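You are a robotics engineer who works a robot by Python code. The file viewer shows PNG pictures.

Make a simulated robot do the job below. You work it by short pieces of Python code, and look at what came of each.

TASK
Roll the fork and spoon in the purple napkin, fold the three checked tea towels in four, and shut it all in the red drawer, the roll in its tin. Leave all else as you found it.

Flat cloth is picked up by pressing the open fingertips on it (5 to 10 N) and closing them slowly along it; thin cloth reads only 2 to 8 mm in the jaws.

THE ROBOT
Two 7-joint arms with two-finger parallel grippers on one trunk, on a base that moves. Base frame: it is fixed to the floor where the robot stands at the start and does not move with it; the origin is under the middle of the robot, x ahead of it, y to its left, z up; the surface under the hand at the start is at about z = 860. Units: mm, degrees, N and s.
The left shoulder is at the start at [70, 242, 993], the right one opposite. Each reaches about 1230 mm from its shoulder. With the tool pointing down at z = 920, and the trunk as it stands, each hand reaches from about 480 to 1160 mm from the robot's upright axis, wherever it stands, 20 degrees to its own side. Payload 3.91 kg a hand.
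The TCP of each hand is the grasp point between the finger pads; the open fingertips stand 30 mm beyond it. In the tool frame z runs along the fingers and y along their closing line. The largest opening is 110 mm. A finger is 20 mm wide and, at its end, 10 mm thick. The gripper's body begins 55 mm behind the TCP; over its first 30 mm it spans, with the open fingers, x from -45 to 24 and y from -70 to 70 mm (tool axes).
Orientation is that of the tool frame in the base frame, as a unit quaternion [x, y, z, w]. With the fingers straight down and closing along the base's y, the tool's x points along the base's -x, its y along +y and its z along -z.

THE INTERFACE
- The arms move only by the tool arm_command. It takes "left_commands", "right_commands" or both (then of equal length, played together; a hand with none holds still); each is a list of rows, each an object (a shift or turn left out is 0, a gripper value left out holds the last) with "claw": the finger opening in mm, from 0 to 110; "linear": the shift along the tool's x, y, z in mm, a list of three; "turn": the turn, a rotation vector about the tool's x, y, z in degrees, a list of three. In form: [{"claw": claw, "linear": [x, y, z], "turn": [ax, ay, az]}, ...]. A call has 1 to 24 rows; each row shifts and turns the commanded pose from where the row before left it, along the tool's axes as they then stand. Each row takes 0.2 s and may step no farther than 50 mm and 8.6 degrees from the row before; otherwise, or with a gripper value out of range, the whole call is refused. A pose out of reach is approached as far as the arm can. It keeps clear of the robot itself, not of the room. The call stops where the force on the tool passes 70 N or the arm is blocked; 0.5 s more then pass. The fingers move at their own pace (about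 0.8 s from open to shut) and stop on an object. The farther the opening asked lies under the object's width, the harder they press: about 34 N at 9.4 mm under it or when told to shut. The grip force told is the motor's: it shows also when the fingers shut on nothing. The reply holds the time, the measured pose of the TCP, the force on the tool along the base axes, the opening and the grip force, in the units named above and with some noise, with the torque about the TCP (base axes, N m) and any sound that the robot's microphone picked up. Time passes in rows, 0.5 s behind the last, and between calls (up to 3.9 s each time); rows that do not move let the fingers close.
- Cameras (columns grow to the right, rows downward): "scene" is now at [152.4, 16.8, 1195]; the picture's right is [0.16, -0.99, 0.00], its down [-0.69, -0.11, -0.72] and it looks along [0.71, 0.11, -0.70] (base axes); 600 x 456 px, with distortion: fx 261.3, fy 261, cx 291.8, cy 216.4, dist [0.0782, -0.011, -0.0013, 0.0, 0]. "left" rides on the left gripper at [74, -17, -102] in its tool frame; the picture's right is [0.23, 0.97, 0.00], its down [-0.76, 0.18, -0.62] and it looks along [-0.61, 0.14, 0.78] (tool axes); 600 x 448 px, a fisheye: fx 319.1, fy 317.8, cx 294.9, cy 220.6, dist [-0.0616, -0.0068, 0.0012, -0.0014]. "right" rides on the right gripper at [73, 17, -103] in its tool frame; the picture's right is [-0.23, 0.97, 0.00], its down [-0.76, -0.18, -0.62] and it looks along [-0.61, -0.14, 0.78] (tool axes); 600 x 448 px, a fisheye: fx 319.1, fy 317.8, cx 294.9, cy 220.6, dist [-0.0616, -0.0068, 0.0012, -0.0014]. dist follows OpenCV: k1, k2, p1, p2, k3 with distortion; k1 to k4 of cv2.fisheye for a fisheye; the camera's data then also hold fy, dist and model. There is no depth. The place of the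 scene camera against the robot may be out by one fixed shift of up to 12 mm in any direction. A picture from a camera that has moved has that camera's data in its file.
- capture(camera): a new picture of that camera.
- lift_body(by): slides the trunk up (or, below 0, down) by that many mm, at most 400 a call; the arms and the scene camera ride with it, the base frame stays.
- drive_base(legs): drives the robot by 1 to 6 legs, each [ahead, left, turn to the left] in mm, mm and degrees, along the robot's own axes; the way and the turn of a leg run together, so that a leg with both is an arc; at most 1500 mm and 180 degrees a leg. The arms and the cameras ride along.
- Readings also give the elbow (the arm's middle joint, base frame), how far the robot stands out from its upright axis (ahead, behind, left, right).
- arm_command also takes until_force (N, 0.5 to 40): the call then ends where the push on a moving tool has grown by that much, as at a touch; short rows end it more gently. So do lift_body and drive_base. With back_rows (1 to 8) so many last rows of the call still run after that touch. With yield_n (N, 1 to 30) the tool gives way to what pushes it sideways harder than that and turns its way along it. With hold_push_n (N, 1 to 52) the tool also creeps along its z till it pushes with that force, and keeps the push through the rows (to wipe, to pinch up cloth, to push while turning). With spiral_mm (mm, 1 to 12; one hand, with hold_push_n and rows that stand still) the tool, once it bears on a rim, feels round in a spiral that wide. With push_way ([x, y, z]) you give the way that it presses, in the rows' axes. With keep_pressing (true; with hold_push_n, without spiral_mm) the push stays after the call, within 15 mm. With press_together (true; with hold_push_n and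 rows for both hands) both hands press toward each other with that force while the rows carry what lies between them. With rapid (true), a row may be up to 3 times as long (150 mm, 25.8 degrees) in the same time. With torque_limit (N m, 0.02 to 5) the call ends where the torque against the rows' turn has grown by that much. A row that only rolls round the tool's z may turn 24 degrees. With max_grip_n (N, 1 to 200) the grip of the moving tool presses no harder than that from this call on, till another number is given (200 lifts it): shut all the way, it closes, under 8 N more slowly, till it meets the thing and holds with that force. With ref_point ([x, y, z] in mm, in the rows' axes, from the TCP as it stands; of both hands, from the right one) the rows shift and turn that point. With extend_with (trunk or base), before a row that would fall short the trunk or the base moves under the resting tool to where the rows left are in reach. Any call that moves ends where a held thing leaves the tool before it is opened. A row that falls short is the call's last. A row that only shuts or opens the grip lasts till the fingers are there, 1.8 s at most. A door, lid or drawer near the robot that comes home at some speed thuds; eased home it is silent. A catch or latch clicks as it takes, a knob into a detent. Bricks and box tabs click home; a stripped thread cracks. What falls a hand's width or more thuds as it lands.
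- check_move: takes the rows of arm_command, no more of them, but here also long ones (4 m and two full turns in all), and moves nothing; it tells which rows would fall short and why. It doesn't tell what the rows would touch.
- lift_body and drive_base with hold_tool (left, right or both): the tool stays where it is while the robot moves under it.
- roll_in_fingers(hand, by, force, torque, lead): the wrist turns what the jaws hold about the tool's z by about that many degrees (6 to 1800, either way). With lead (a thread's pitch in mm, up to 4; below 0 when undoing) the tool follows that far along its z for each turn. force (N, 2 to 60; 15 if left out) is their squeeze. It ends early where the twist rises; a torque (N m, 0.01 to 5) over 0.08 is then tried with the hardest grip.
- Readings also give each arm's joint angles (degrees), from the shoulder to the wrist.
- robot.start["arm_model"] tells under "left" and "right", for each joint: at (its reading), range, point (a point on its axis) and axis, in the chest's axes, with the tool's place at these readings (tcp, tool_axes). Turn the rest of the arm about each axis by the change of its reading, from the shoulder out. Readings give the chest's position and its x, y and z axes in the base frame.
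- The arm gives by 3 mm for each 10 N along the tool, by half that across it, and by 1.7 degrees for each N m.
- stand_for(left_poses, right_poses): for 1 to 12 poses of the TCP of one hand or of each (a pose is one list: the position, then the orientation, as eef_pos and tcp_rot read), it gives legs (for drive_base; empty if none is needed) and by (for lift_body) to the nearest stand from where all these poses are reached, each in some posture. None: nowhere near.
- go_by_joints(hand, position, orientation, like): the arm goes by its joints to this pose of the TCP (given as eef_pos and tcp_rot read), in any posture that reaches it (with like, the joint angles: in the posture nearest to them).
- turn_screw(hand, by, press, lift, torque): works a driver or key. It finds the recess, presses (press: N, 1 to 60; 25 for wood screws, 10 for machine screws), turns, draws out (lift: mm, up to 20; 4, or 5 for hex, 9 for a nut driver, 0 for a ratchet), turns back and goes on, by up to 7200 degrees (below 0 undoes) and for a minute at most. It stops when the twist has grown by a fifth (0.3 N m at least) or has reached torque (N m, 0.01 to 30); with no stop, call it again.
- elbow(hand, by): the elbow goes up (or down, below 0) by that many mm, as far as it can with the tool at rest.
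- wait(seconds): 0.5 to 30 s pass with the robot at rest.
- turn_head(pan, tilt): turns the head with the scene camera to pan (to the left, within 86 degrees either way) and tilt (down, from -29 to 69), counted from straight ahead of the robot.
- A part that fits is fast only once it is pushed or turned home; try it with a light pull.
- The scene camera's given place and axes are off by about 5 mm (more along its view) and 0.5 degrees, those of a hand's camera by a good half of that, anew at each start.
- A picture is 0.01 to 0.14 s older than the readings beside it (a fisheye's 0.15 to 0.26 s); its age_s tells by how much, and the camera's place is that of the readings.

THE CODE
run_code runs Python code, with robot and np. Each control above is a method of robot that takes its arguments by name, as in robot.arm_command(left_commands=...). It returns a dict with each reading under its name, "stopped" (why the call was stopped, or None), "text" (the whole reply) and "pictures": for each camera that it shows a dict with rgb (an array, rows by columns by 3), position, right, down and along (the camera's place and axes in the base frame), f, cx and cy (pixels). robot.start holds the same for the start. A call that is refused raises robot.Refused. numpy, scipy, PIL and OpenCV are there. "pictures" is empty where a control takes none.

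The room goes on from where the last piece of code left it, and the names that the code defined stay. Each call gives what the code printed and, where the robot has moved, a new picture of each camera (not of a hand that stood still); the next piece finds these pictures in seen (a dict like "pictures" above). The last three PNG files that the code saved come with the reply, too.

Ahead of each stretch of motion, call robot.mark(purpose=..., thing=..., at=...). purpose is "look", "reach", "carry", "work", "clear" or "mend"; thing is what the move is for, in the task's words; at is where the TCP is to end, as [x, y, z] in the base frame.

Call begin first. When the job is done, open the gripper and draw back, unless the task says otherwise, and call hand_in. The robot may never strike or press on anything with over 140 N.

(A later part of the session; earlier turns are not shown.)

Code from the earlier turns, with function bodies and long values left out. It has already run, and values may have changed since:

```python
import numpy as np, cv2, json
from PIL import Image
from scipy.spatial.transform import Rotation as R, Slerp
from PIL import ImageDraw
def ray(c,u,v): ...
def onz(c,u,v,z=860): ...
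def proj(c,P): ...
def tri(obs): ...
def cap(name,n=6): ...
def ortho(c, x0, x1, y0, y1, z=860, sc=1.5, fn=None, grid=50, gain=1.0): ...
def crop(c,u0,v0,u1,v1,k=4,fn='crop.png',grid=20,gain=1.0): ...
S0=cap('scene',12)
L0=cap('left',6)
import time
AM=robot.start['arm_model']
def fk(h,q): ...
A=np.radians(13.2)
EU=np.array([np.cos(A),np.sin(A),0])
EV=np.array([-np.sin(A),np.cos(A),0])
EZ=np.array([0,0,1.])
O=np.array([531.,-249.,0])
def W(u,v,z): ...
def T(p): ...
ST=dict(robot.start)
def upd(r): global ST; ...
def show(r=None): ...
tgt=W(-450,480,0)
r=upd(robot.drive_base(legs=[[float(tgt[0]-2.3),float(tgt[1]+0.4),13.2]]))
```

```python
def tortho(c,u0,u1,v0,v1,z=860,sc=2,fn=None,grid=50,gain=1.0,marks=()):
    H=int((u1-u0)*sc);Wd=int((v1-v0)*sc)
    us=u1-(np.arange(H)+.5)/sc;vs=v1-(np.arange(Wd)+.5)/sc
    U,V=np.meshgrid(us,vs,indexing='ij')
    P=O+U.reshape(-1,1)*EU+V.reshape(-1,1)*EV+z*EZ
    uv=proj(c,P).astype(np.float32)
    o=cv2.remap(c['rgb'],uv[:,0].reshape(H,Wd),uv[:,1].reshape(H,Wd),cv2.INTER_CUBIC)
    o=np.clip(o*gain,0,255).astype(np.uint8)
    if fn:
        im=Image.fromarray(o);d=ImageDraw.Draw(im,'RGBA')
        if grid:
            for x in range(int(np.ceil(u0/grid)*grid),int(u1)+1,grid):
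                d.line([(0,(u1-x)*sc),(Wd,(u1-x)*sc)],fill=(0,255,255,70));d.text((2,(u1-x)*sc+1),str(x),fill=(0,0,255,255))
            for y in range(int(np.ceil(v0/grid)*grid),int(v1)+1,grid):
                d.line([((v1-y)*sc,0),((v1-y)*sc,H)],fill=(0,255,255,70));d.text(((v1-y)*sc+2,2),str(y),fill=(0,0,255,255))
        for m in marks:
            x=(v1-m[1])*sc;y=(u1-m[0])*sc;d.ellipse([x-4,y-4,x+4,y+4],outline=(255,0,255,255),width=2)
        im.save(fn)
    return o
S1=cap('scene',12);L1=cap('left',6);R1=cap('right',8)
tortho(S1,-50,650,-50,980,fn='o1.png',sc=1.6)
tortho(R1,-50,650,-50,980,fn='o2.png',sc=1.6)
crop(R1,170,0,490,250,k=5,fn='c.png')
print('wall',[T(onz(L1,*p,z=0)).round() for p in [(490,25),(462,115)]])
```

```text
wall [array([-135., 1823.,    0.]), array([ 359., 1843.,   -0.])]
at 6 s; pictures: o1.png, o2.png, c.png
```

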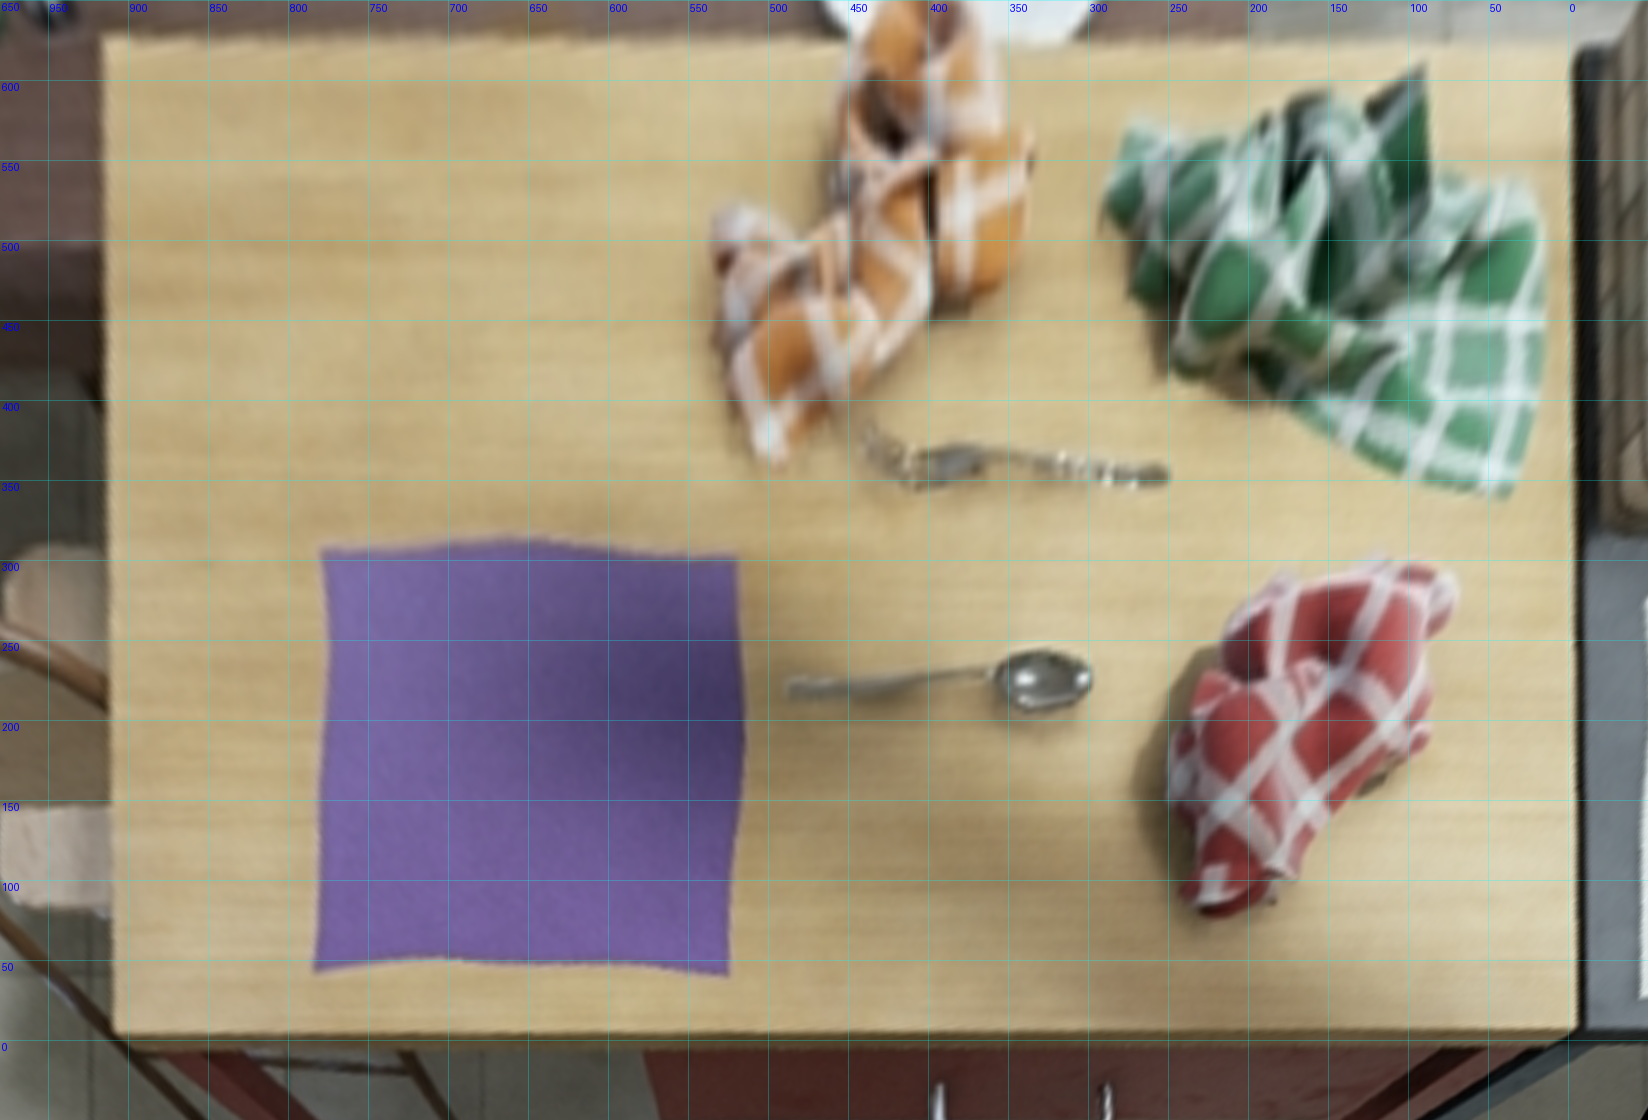

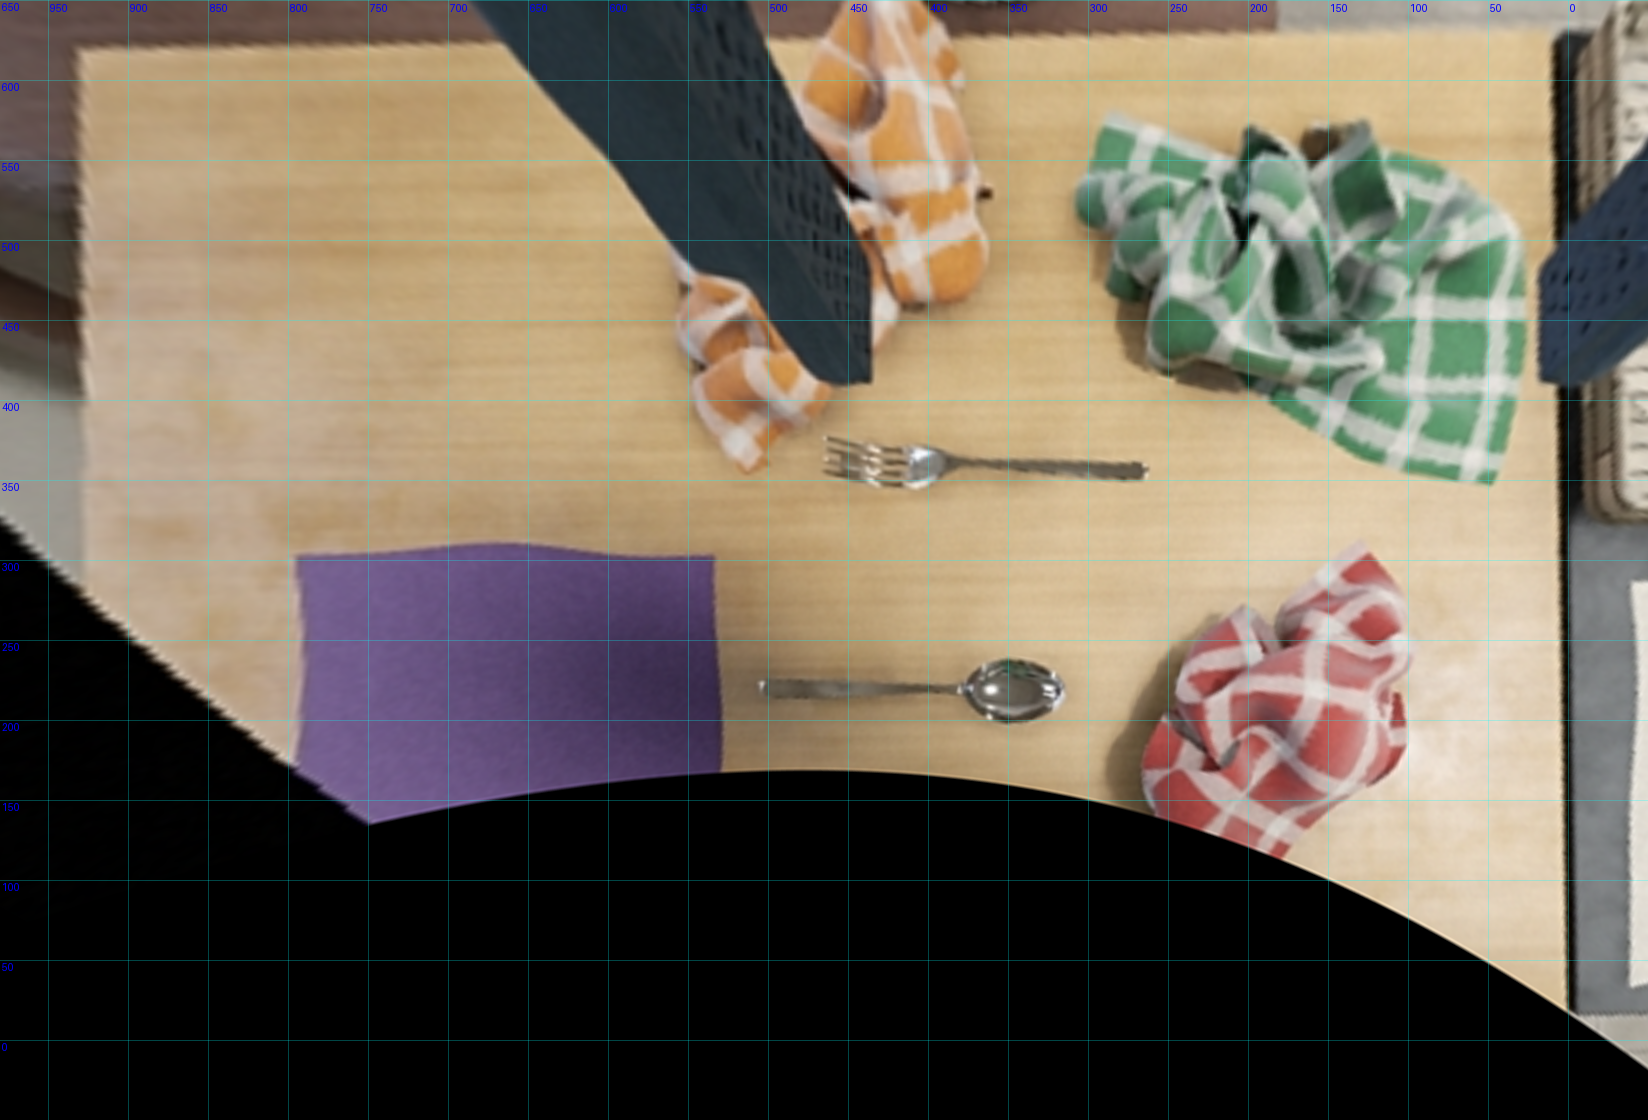

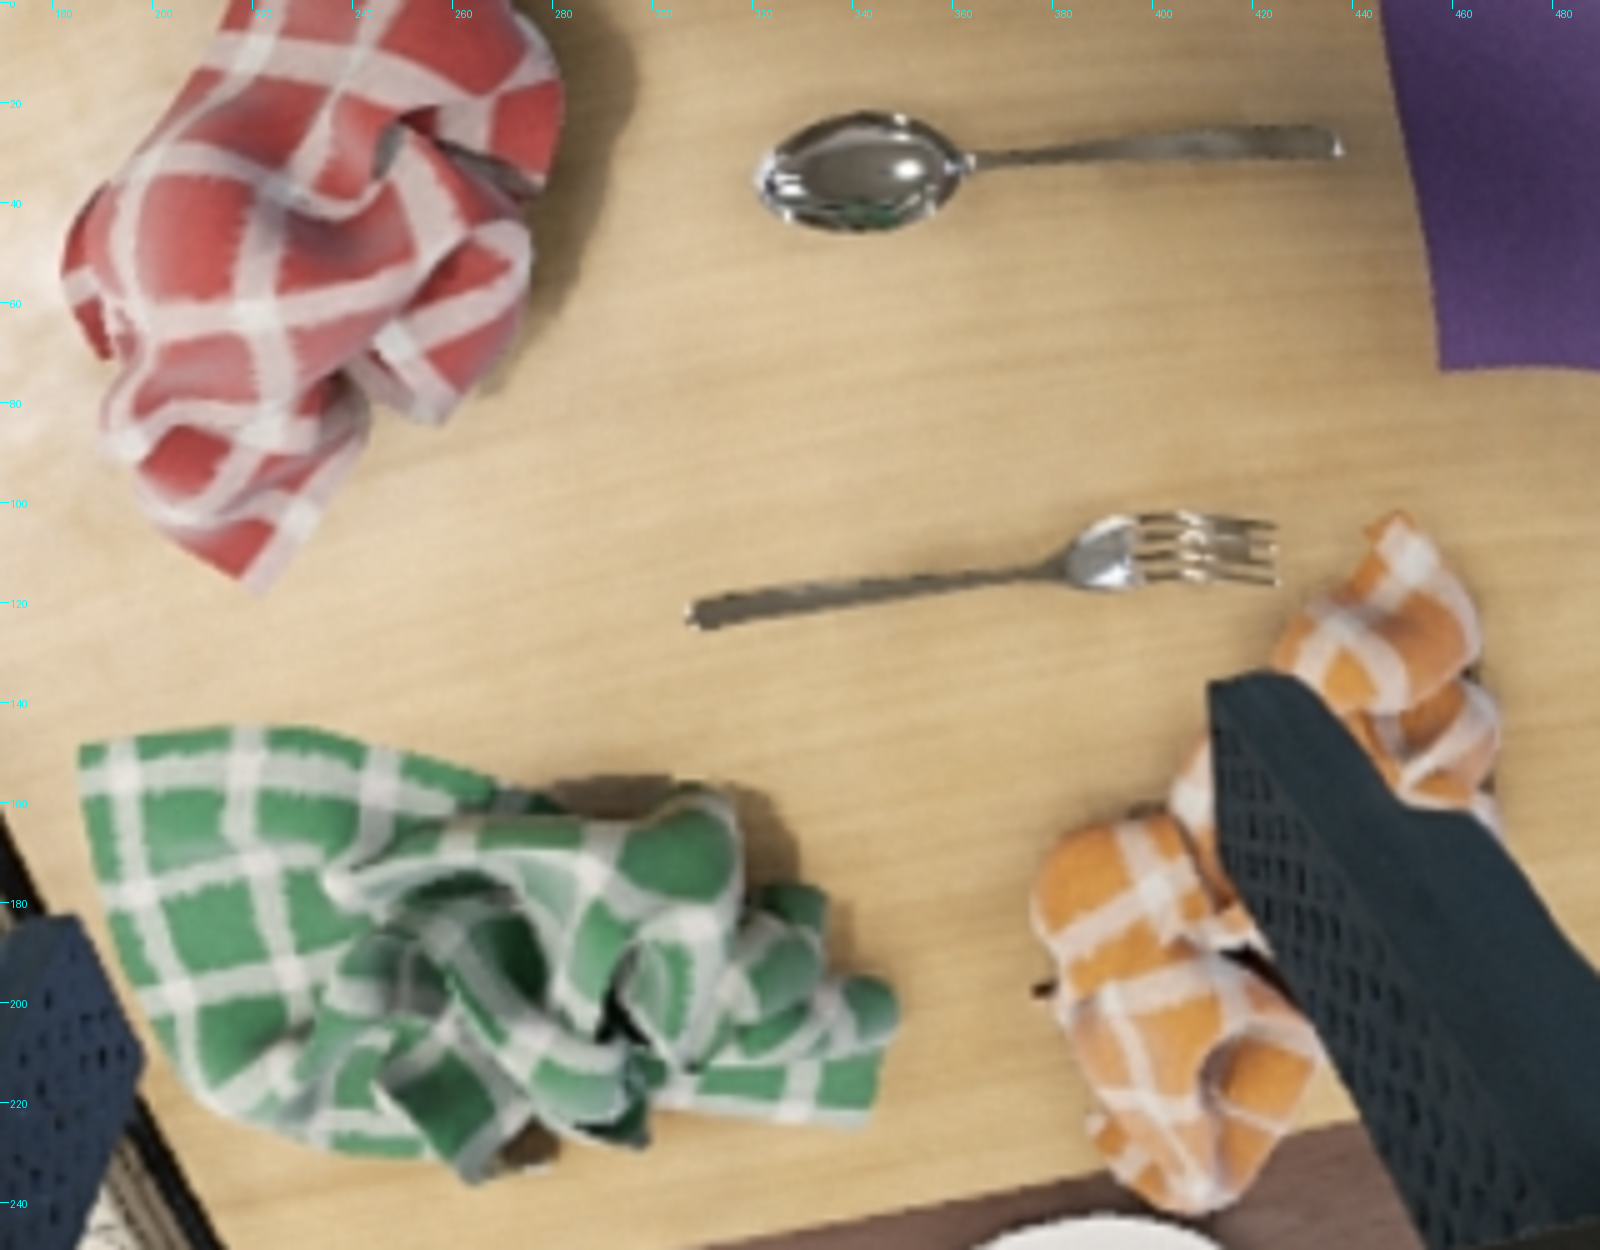

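```python
R0m=R.from_quat([0,1,0,0])
def rot(yaw,tu=0,tv=0):
    """tool down, yaw in table frame; then body leaned toward +u by tu and toward +v by tv degrees"""
    return R.from_rotvec(-EU*np.radians(tv))*R.from_rotvec(EV*np.radians(tu))*R.from_euler('z',A+np.radians(yaw))*R0m
def cur(h): return np.array(ST[h+'_eef_pos'],float),R.from_quat(ST[h+'_tcp_rot'])
def curT(h): return T(ST[h+'_eef_pos'])
def wp(p,r=None,c=None,step=45,n=None): return dict(p=None if p is None else W(*p),r=r,c=c,step=step,n=n)
CL={'left':110.,'right':110.}
def plan(left=None,right=None,ease=True):
    hs={h:w for h,w in(('left',left),('right',right)) if w}
    N=max(len(w) for w in hs.values())
    st={h:(*cur(h),CL[h]) for h in hs};poses={h:[st[h]] for h in hs}
    for i in range(N):
        n=1;tg={}
        for h,w in hs.items():
            p0,r0,c0=st[h]
            x=w[i] if i<len(w) and w[i] is not None else wp(None)
            p1=p0 if x['p'] is None else x['p'];r1=r0 if x['r'] is None else x['r'];c1=c0 if x['c'] is None else x['c']
            tg[h]=(p1,r1,c1)
            n=max(n,int(np.ceil(np.linalg.norm(p1-p0)/x['step']-1e-6)),int(np.ceil(np.degrees((r0.inv()*r1).magnitude())/8.3)),x['n'] or 1)
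        ts=list(np.arange(1,n+1)/n)
        if ease and n>=2 and i==0: ts=[0.4/n]+ts
        if ease and n>=2 and i==N-1: ts=ts[:-1]+[1-0.35/n,1.]
        for h in hs:
            p0,r0,c0=st[h];p1,r1,c1=tg[h];rv=(r0.inv()*r1).as_rotvec()
            for t in ts: poses[h].append((p0+(p1-p0)*t,r0*R.from_rotvec(rv*t),c0+(c1-c0)*t))
            st[h]=tg[h]
    return {h:torows(poses[h]) for h in hs},poses
def torows(ps):
    rows=[];chg=any(abs(p[2]-ps[0][2])>1e-6 for p in ps)
    for (p0,r0,c0),(p1,r1,c1) in zip(ps[:-1],ps[1:]):
        row=dict(linear=[float(x) for x in r0.inv().apply(p1-p0)],turn=[float(x) for x in np.degrees((r0.inv()*r1).as_rotvec())])
        if chg: row['claw']=float(np.clip(c1,0,110))
        rows.append(row)
    return rows
def chk(left=None,right=None,ease=True):
    rows,_=plan(left,right,ease);n=len(next(iter(rows.values())))
    if n>24:
        rows,_=plan(*[None if w is None else [None if x is None else dict(x) for x in w] for w in(left,right)],False)
        k=int(np.ceil(n/24))
        rows={h:torows(ps[::k]+([ps[-1]] if (len(ps)-1)%k else [])) for h,ps in _.items()}
    r=robot.check_move(**{h+'_commands':v for h,v in rows.items()});print(n,'rows;',r['text'])
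def go(left=None,right=None,ease=True,quiet=False,**kw):
    rows,poses=plan(left,right,ease);n=len(next(iter(rows.values())))
    k=int(np.ceil(n/24));m=int(np.ceil(n/k))
    for i in range(0,n,m):
        part={h:v[i:i+m] for h,v in rows.items()}
        r=upd(robot.arm_command(**{h+'_commands':v for h,v in part.items()},**kw))
        for h,v in part.items():
            if 'claw' in v[-1]: CL[h]=v[-1]['claw']
        if r['stopped']: break
    if not quiet: show(r)
    ex=[l for l in r['text'].split('\n') if l.split(':')[0] not in r or 'sound' in l or 'heard' in l]
    if ex: print('NOTE',ex)
    return r
def mark(p,t,at): robot.mark(purpose=p,thing=t,at=[float(x) for x in W(*at)])
Lw=[wp((222,560,1040),rot(-70),55,step=48),wp((219,400,945),rot(-90),40)]
chk(left=Lw)
```

```text
18 rows; every row is in reach
at 6 s; pictures: scene
```

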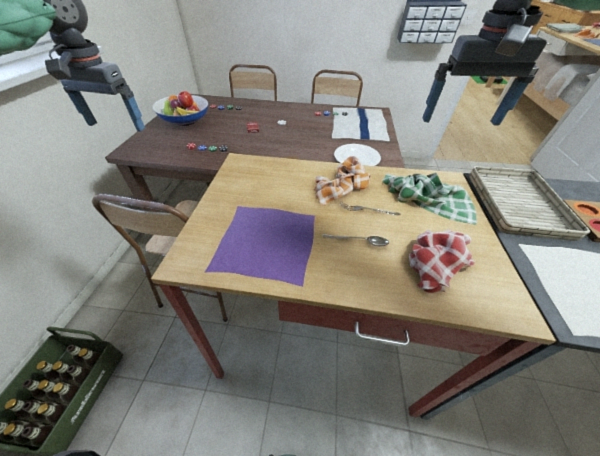

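```python
mark('reach','spoon',(219,400,945))
t0=time.time();r=go(left=Lw);print(time.time()-t0)
L2=cap('left',4);S2=cap('scene',8)
tortho(L2,120,330,290,560,z=868,fn='o1.png',sc=4,grid=20)
```

```text
left T [217.  397.9 946.4] w 40.1 g 0.2 F [0.1, -0.1, 0.0] q [90, 22, -101, 106, 86, -80, -6]
right T [ 244.8  264.9 1243.6] w 110.0 g 0.0 F [-0.4, 0.0, -0.1] q [110, 49, -93, 110, -74, 97, -118]
6.442516088485718
at 10 s; pictures: scene, right, left, o1.png
```

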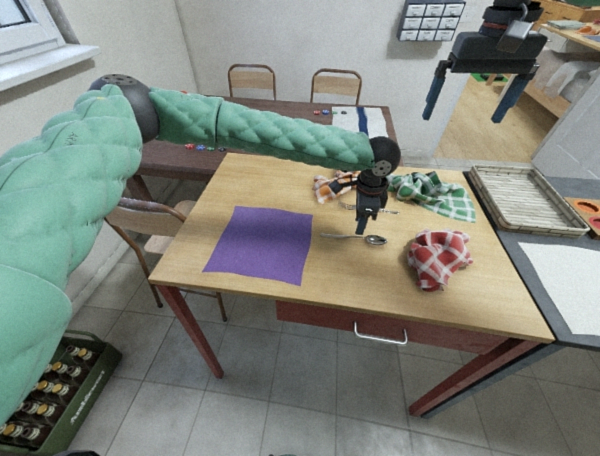

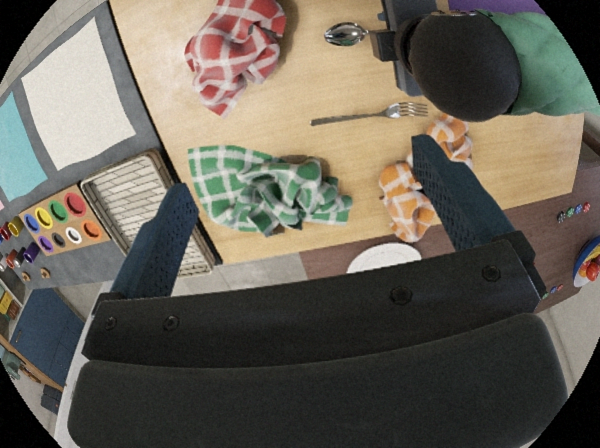

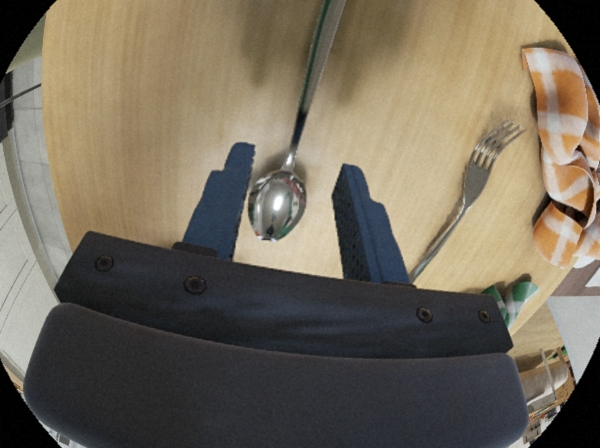

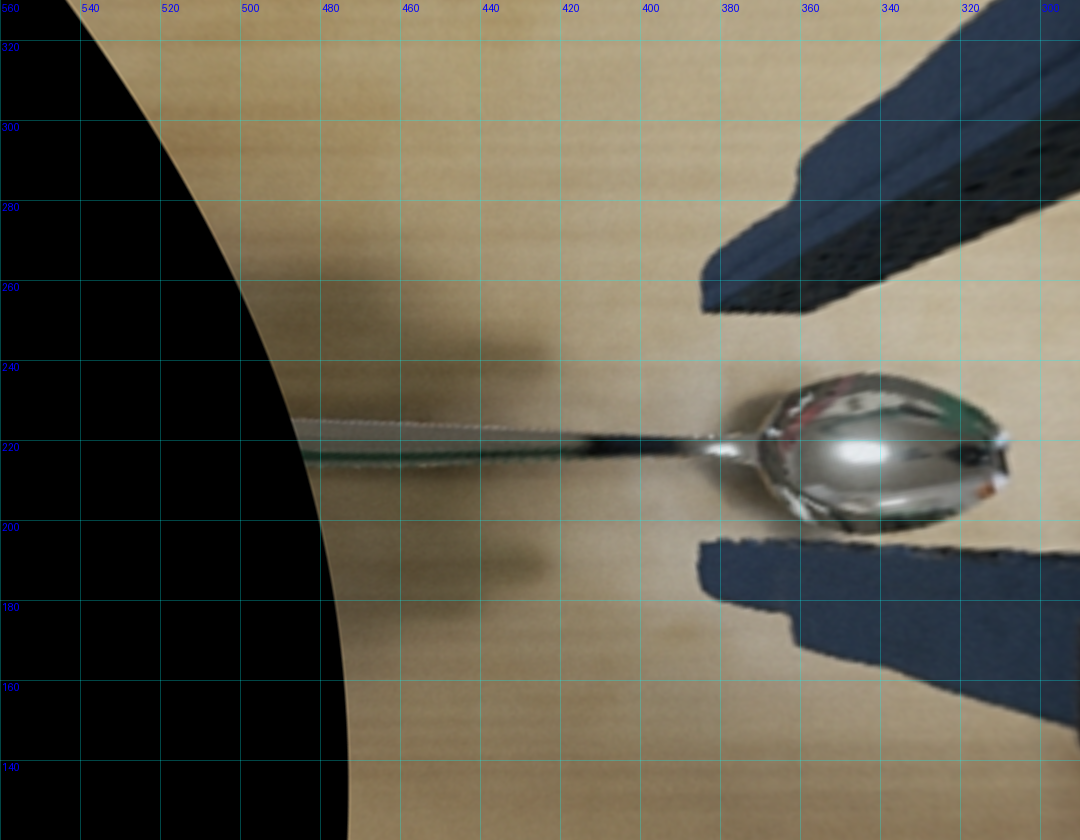

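```python
mark('reach','spoon',(218.5,403,891))
r=go(left=[wp((218.7,403,899),rot(-91),30,step=25)],quiet=True)
r=upd(robot.arm_command(left_commands=[dict(linear=[0,0,2.])]*9+[dict(linear=[0,0,-2.])],until_force=3,back_rows=1));show(r);print(r['text'])
```

```text
left T [219.4 403.4 892.1] w 29.1 g 0.1 F [0.3, 0.1, 0.0] q [87, 22, -103, 104, 83, -77, -7]
right T [ 244.7  265.5 1243.7] w 110.0 g 0.0 F [-0.2, -0.1, -0.2] q [110, 49, -93, 110, -74, 97, -118]
time: 14.5
left_eef_pos: [652.5, 193.8, 892.1]
left_tcp_rot: [0.627, 0.779, -0.004, 0.001]
left_force: [0.3, 0.1, 0.0]
left_wrist_torque: [-0.01, 0.04, 0.0]
left_width: 29.1
left_gripper_force: 0.1
left_joint angles: [86.6, 21.8, -102.8, 104.3, 83.2, -76.7, -7.1]
left_elbow: [445.0, 641.0, 1205.0]
right_eef_pos: [708.6, 65.4, 1243.7]
right_tcp_rot: [-0.115, 0.993, 0.0, -0.001]
right_force: [-0.2, -0.1, -0.2]
right_wrist_torque: [0.02, -0.03, -0.01]
right_width: 110.0
right_gripper_force: 0.0
right_joint angles: [109.8, 49.0, -92.7, 110.1, -74.1, 96.9, -118.2]
right_elbow: [531.0, -403.0, 1371.0]
left joints allow a turn about the tool's z of: [160.0, -180.0]
a touch in row 6; it went on from row 10
trunk travel left (down, up): [-688.0, 252.0]
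robot x, y, heading: [-24.5, 109.7, 13.4]
stands out: [770.0, 270.0, 490.0, 710.0]
chest position: [-17.9, 109.1, 1242.2]
chest axes: [[0.9736, 0.2281, -0.0103], [-0.2281, 0.9736, 0.002], [0.0105, 0.0004, 0.9999]]
head pan, tilt: [9.1, 43.7]
at 15 s; pictures: scene, left
```

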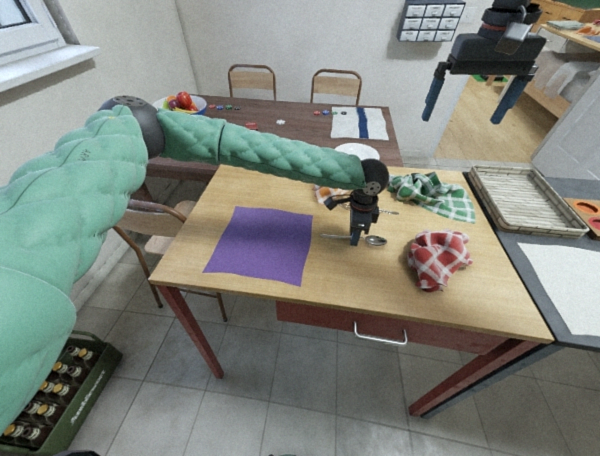

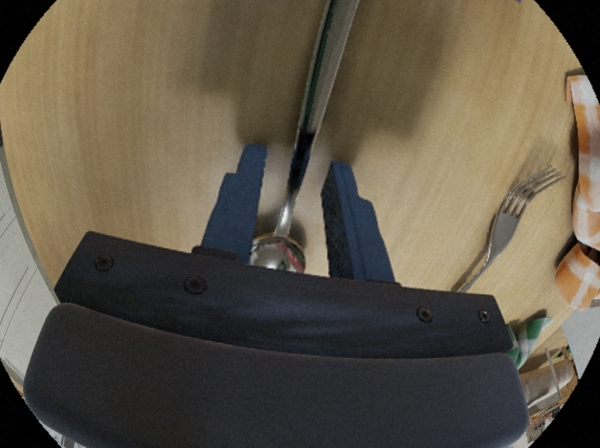

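```python
def grip(left=None,right=None,**kw):
    a={}
    if left is not None: a['left_commands']=[dict(claw=float(left))];CL['left']=float(left)
    if right is not None: a['right_commands']=[dict(claw=float(right))];CL['right']=float(right)
    r=upd(robot.arm_command(**a,**kw));show(r);return r
r=grip(left=0,max_grip_n=20)
assert ST['left_width']>2
mark('carry','spoon',(137,650,894))
Lw=[wp((212,420,935),step=25),wp((160,590,940),rot(-90.5),step=42),wp((137,650,915),rot(-90),step=25),wp((137,650,895),step=8)]
Rw=[None,wp((300,300,1130),rot(-35),80),wp((345,350,1010),rot(-72),50),wp((359,368,945),rot(-91.5),36)]
chk(Lw,Rw)
r=go(Lw,Rw)
R2=cap('right',4);L3=cap('left',4)
tortho(R2,280,440,240,490,z=866,fn='o1.png',sc=4,grid=20)
tortho(L3,20,320,510,810,z=862,fn='o2.png',sc=3,grid=20)
```

```text
left T [219.3 403.2 892.4] w 6.1 g 20.5 F [0.2, 0.2, 1.5] q [87, 22, -103, 104, 83, -77, -7]
right T [ 244.7  265.6 1243.7] w 110.0 g 0.0 F [-0.1, 0.0, -0.2] q [110, 49, -93, 110, -74, 97, -118]
17 rows; every row is in reach
left T [136.9 650.3 893.7] w 6.1 g 20.8 F [0.2, 0.2, -0.2] q [88, 50, -106, 125, 78, -76, -13]
right T [358.3 368.5 946.4] w 35.0 g 0.1 F [0.2, 0.0, 0.0] q [94, 34, -105, 95, -89, 76, -28]
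at 21 s; pictures: scene, right, left, o1.png, o2.png
```

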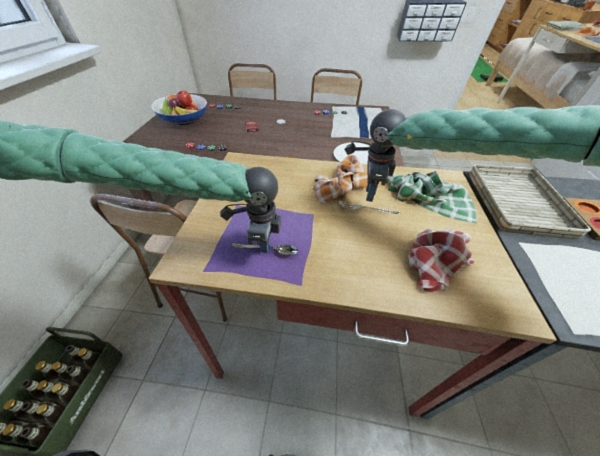

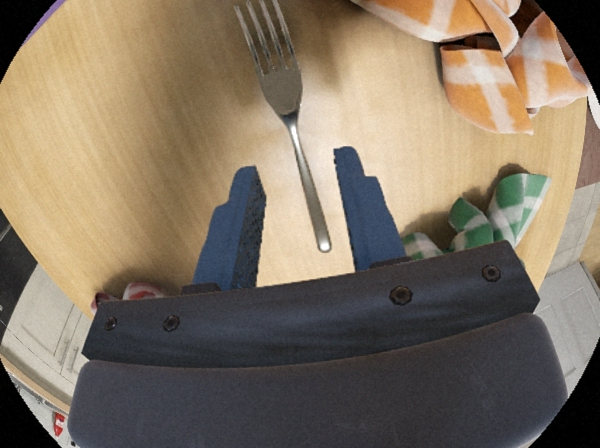

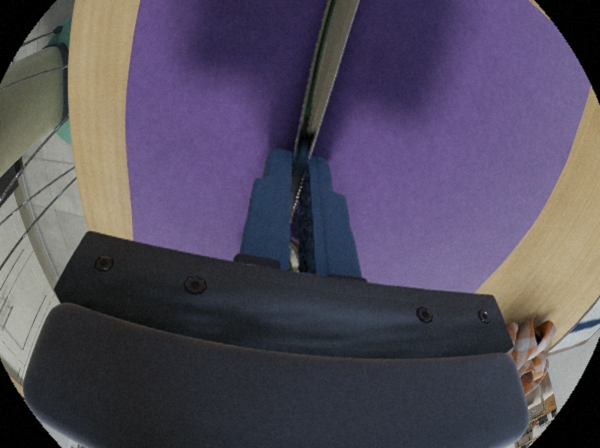

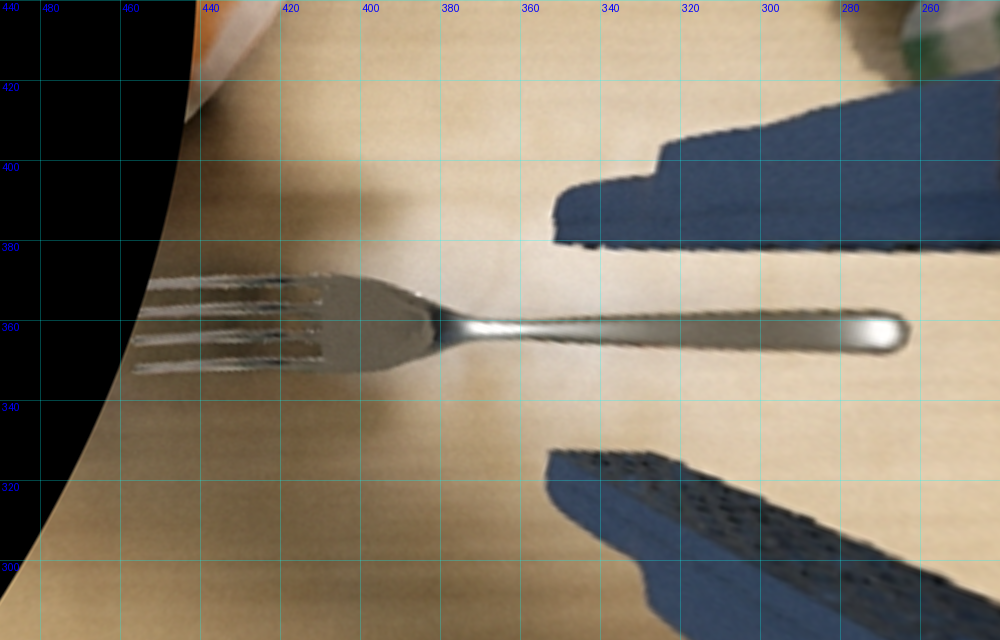

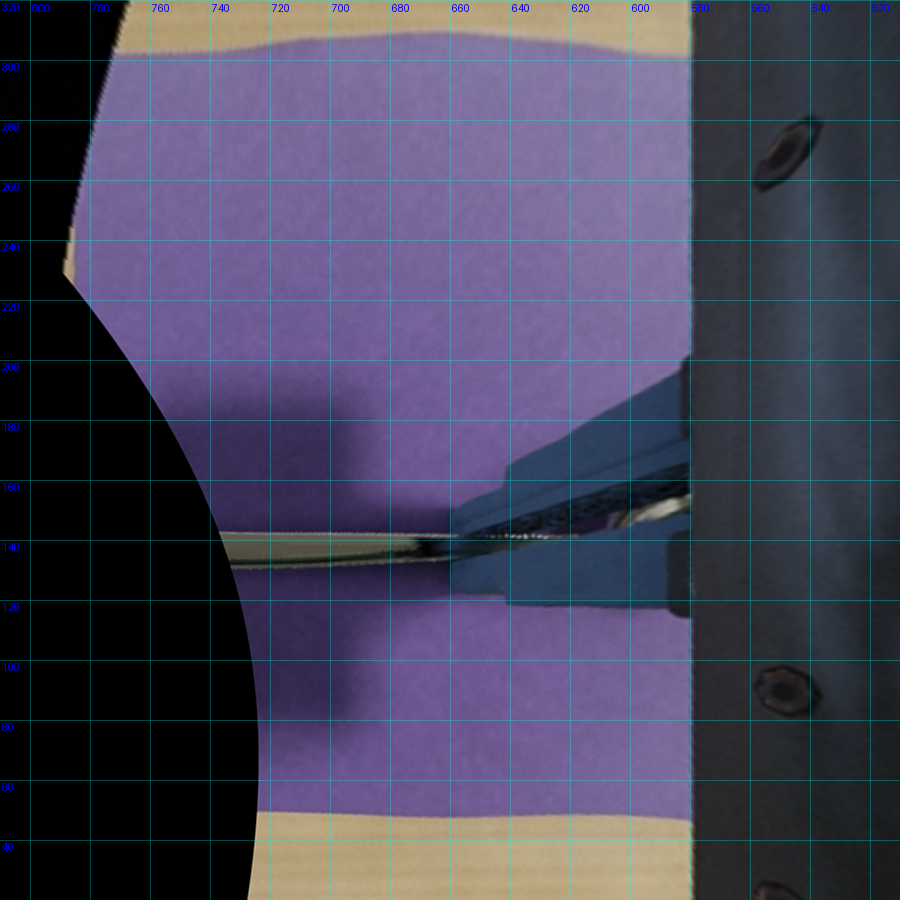

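```python
mark('clear','spoon',(90,860,960))
r=go(left=[wp(None,c=24,n=3)],quiet=True,ease=False)
mark('reach','fork',(358,360,892.5))
Lw=[wp((137,655,925),step=20),wp((115,760,955),c=32,step=45),wp((90,860,960),step=40)]
Rw=[wp((358,364,925),rot(-90.7),32,step=20),wp((358,360,902),c=28),wp((358,360,892.5),step=5)]
r=go(Lw,Rw)
r=grip(right=0,max_grip_n=20)
L4=cap('left',4)
tortho(L4,20,320,510,810,z=866,fn='o2.png',sc=3,grid=20)
```

```text
left T [ 91.3 860.4 961.3] w 32.1 g 0.1 F [0.2, -0.1, 0.0] q [95, 77, -106, 131, 83, -80, -35]
right T [358.1 359.9 892.9] w 29.1 g 0.1 F [-0.2, 0.0, -0.1] q [90, 34, -106, 93, -91, 73, -29]
left T [ 91.1 860.1 961.4] w 32.1 g 0.1 F [0.5, -0.3, 0.0] q [95, 77, -106, 131, 83, -80, -35]
right T [358.  360.7 893. ] w 6.3 g 29.1 F [-0.1, -0.2, 0.6] q [90, 34, -106, 93, -91, 73, -29]
at 26 s; pictures: scene, right, left, o2.png
```

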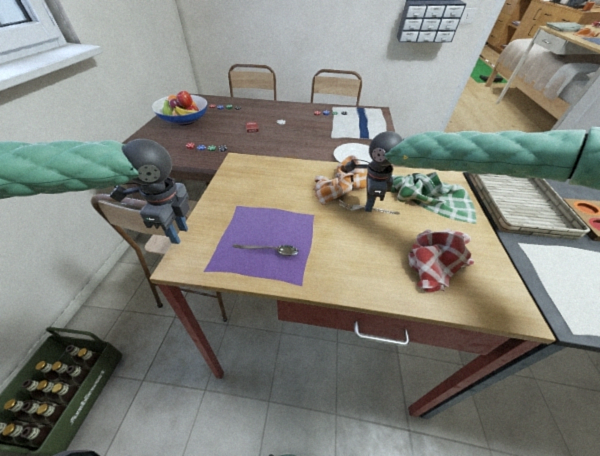

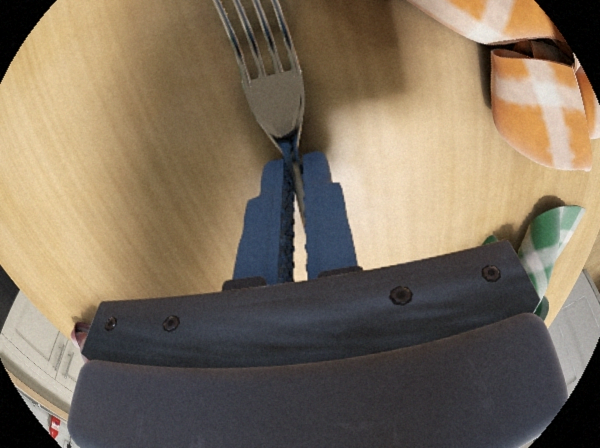

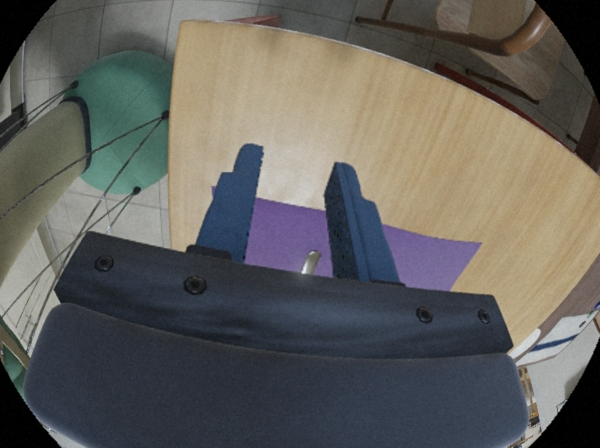

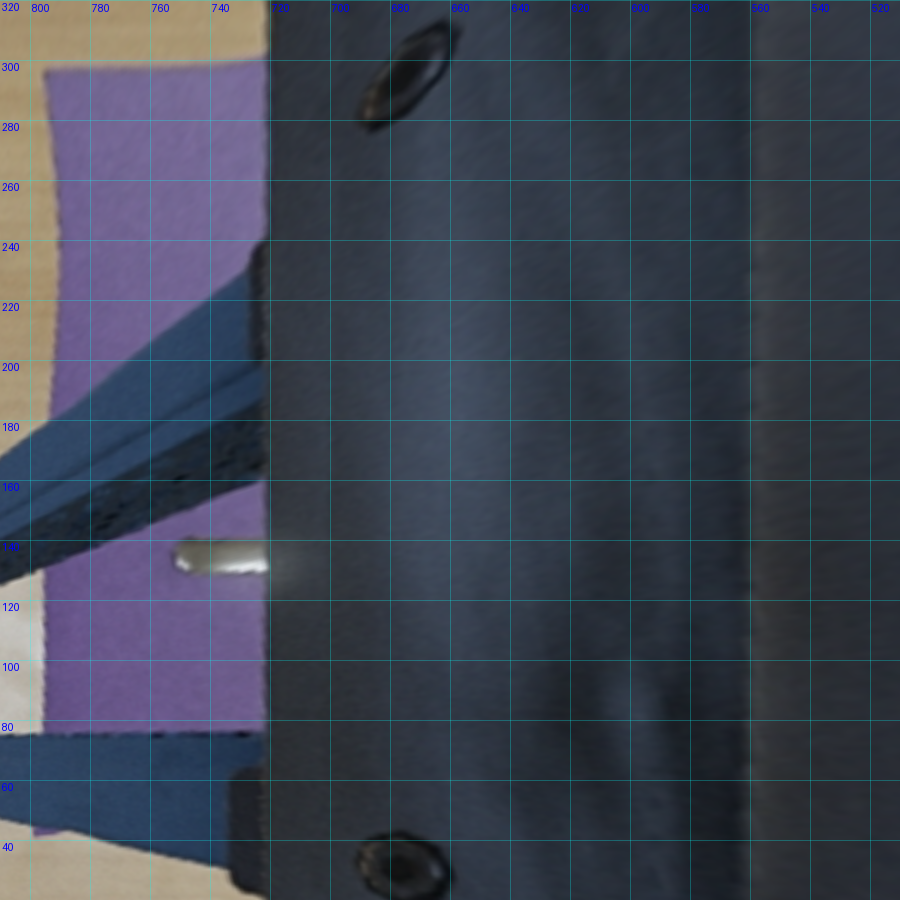

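```python
mark('carry','fork',(136,668,901))
Rw=[wp((345,362,935),step=25),wp((250,470,955),step=45),wp((150,640,940),rot(-90),step=42),wp((136.5,668,915),step=18),wp((136.5,668,906),step=6)]
chk(right=Rw)
r=go(right=Rw)
r=upd(robot.arm_command(right_commands=[dict(linear=[0,0,1.5])]*5,until_force=1.5));show(r)
R3=cap('right',4);crop(R3,180,0,420,280,k=4,fn='c.png')
```

```text
18 rows; every row is in reach
left T [ 91.  860.2 961.4] w 32.1 g 0.1 F [0.2, -0.2, -0.1] q [95, 76, -107, 131, 83, -80, -35]
right T [135.9 666.8 907.2] w 6.3 g 28.5 F [-0.1, 0.1, -0.2] q [90, 10, -105, 106, -95, 75, 7]
STOPPED: stopped in row 2 (right hand): the force on the tool changed by as much as was asked; the commanded pose now lies on the row's line, as far along as the tool got
left T [ 91.2 860.3 961.2] w 32.1 g 0.1 F [0.3, 0.0, 0.0] q [95, 76, -107, 131, 83, -80, -35]
right T [136.5 666.3 906.6] w 6.3 g 29.3 F [-0.4, 0.0, -0.4] q [90, 10, -105, 106, -95, 75, 6]
at 30 s; pictures: scene, right, c.png
```

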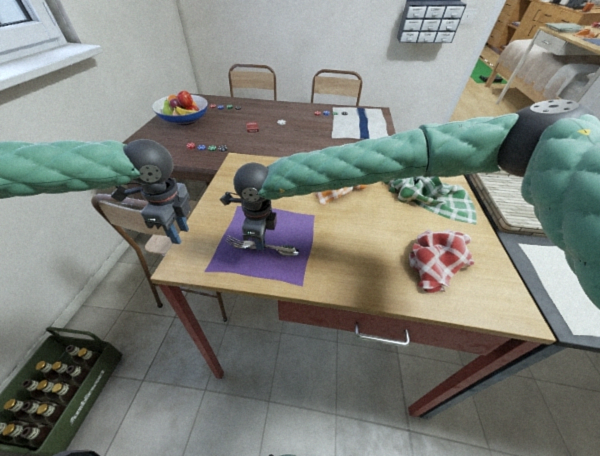

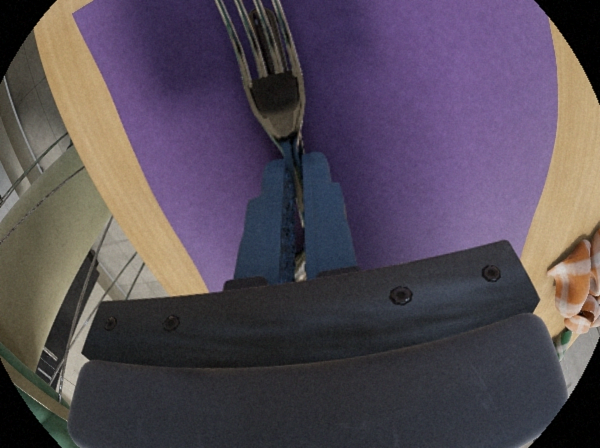

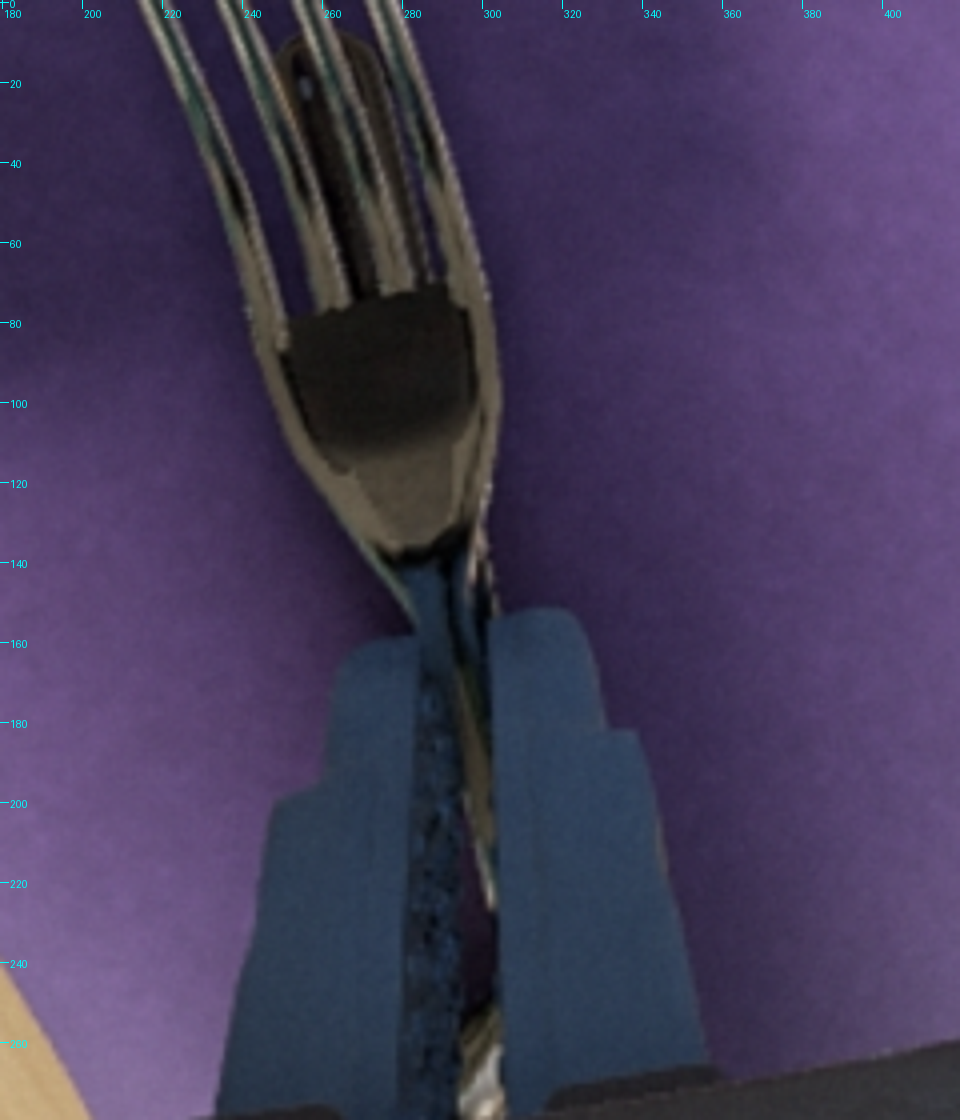

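```python
r=go(right=[wp((137.3,667,902),step=2)],quiet=True,ease=False);print(ST['right_force'],curT('right'))
mark('clear','fork',(137,660,935))
r=go(right=[wp(None,c=24,n=4)],quiet=True,ease=False)
mark('reach','purple napkin',(73,579,905))
Rw=[wp((135,662,935),step=18),wp((85,590,940),c=32,step=35),wp((73,579,905),step=15)]
Lw=[wp((88,850,958)),wp((78,765,935),c=32),wp((74,749,905))]
r=go(Lw,Rw)
L5=cap('left',4);R5=cap('right',4)
tortho(R5,20,220,480,700,z=862,fn='o1.png',sc=4,grid=20)
tortho(L5,20,220,620,840,z=862,fn='o2.png',sc=4,grid=20)
```

```text
[-0.5, 0.2, 3.9] [136.27575044 667.72329587 903.6       ]
left T [ 73.6 749.5 904.8] w 32.1 g 0.0 F [0.1, -0.1, 0.0] q [89, 64, -108, 134, 76, -76, -19]
right T [ 73.7 579.  903.1] w 32.3 g 0.0 F [-0.4, 0.1, 0.1] q [91, 18, -108, 119, -99, 74, 12]
at 36 s; pictures: scene, right, left, o1.png, o2.png
```

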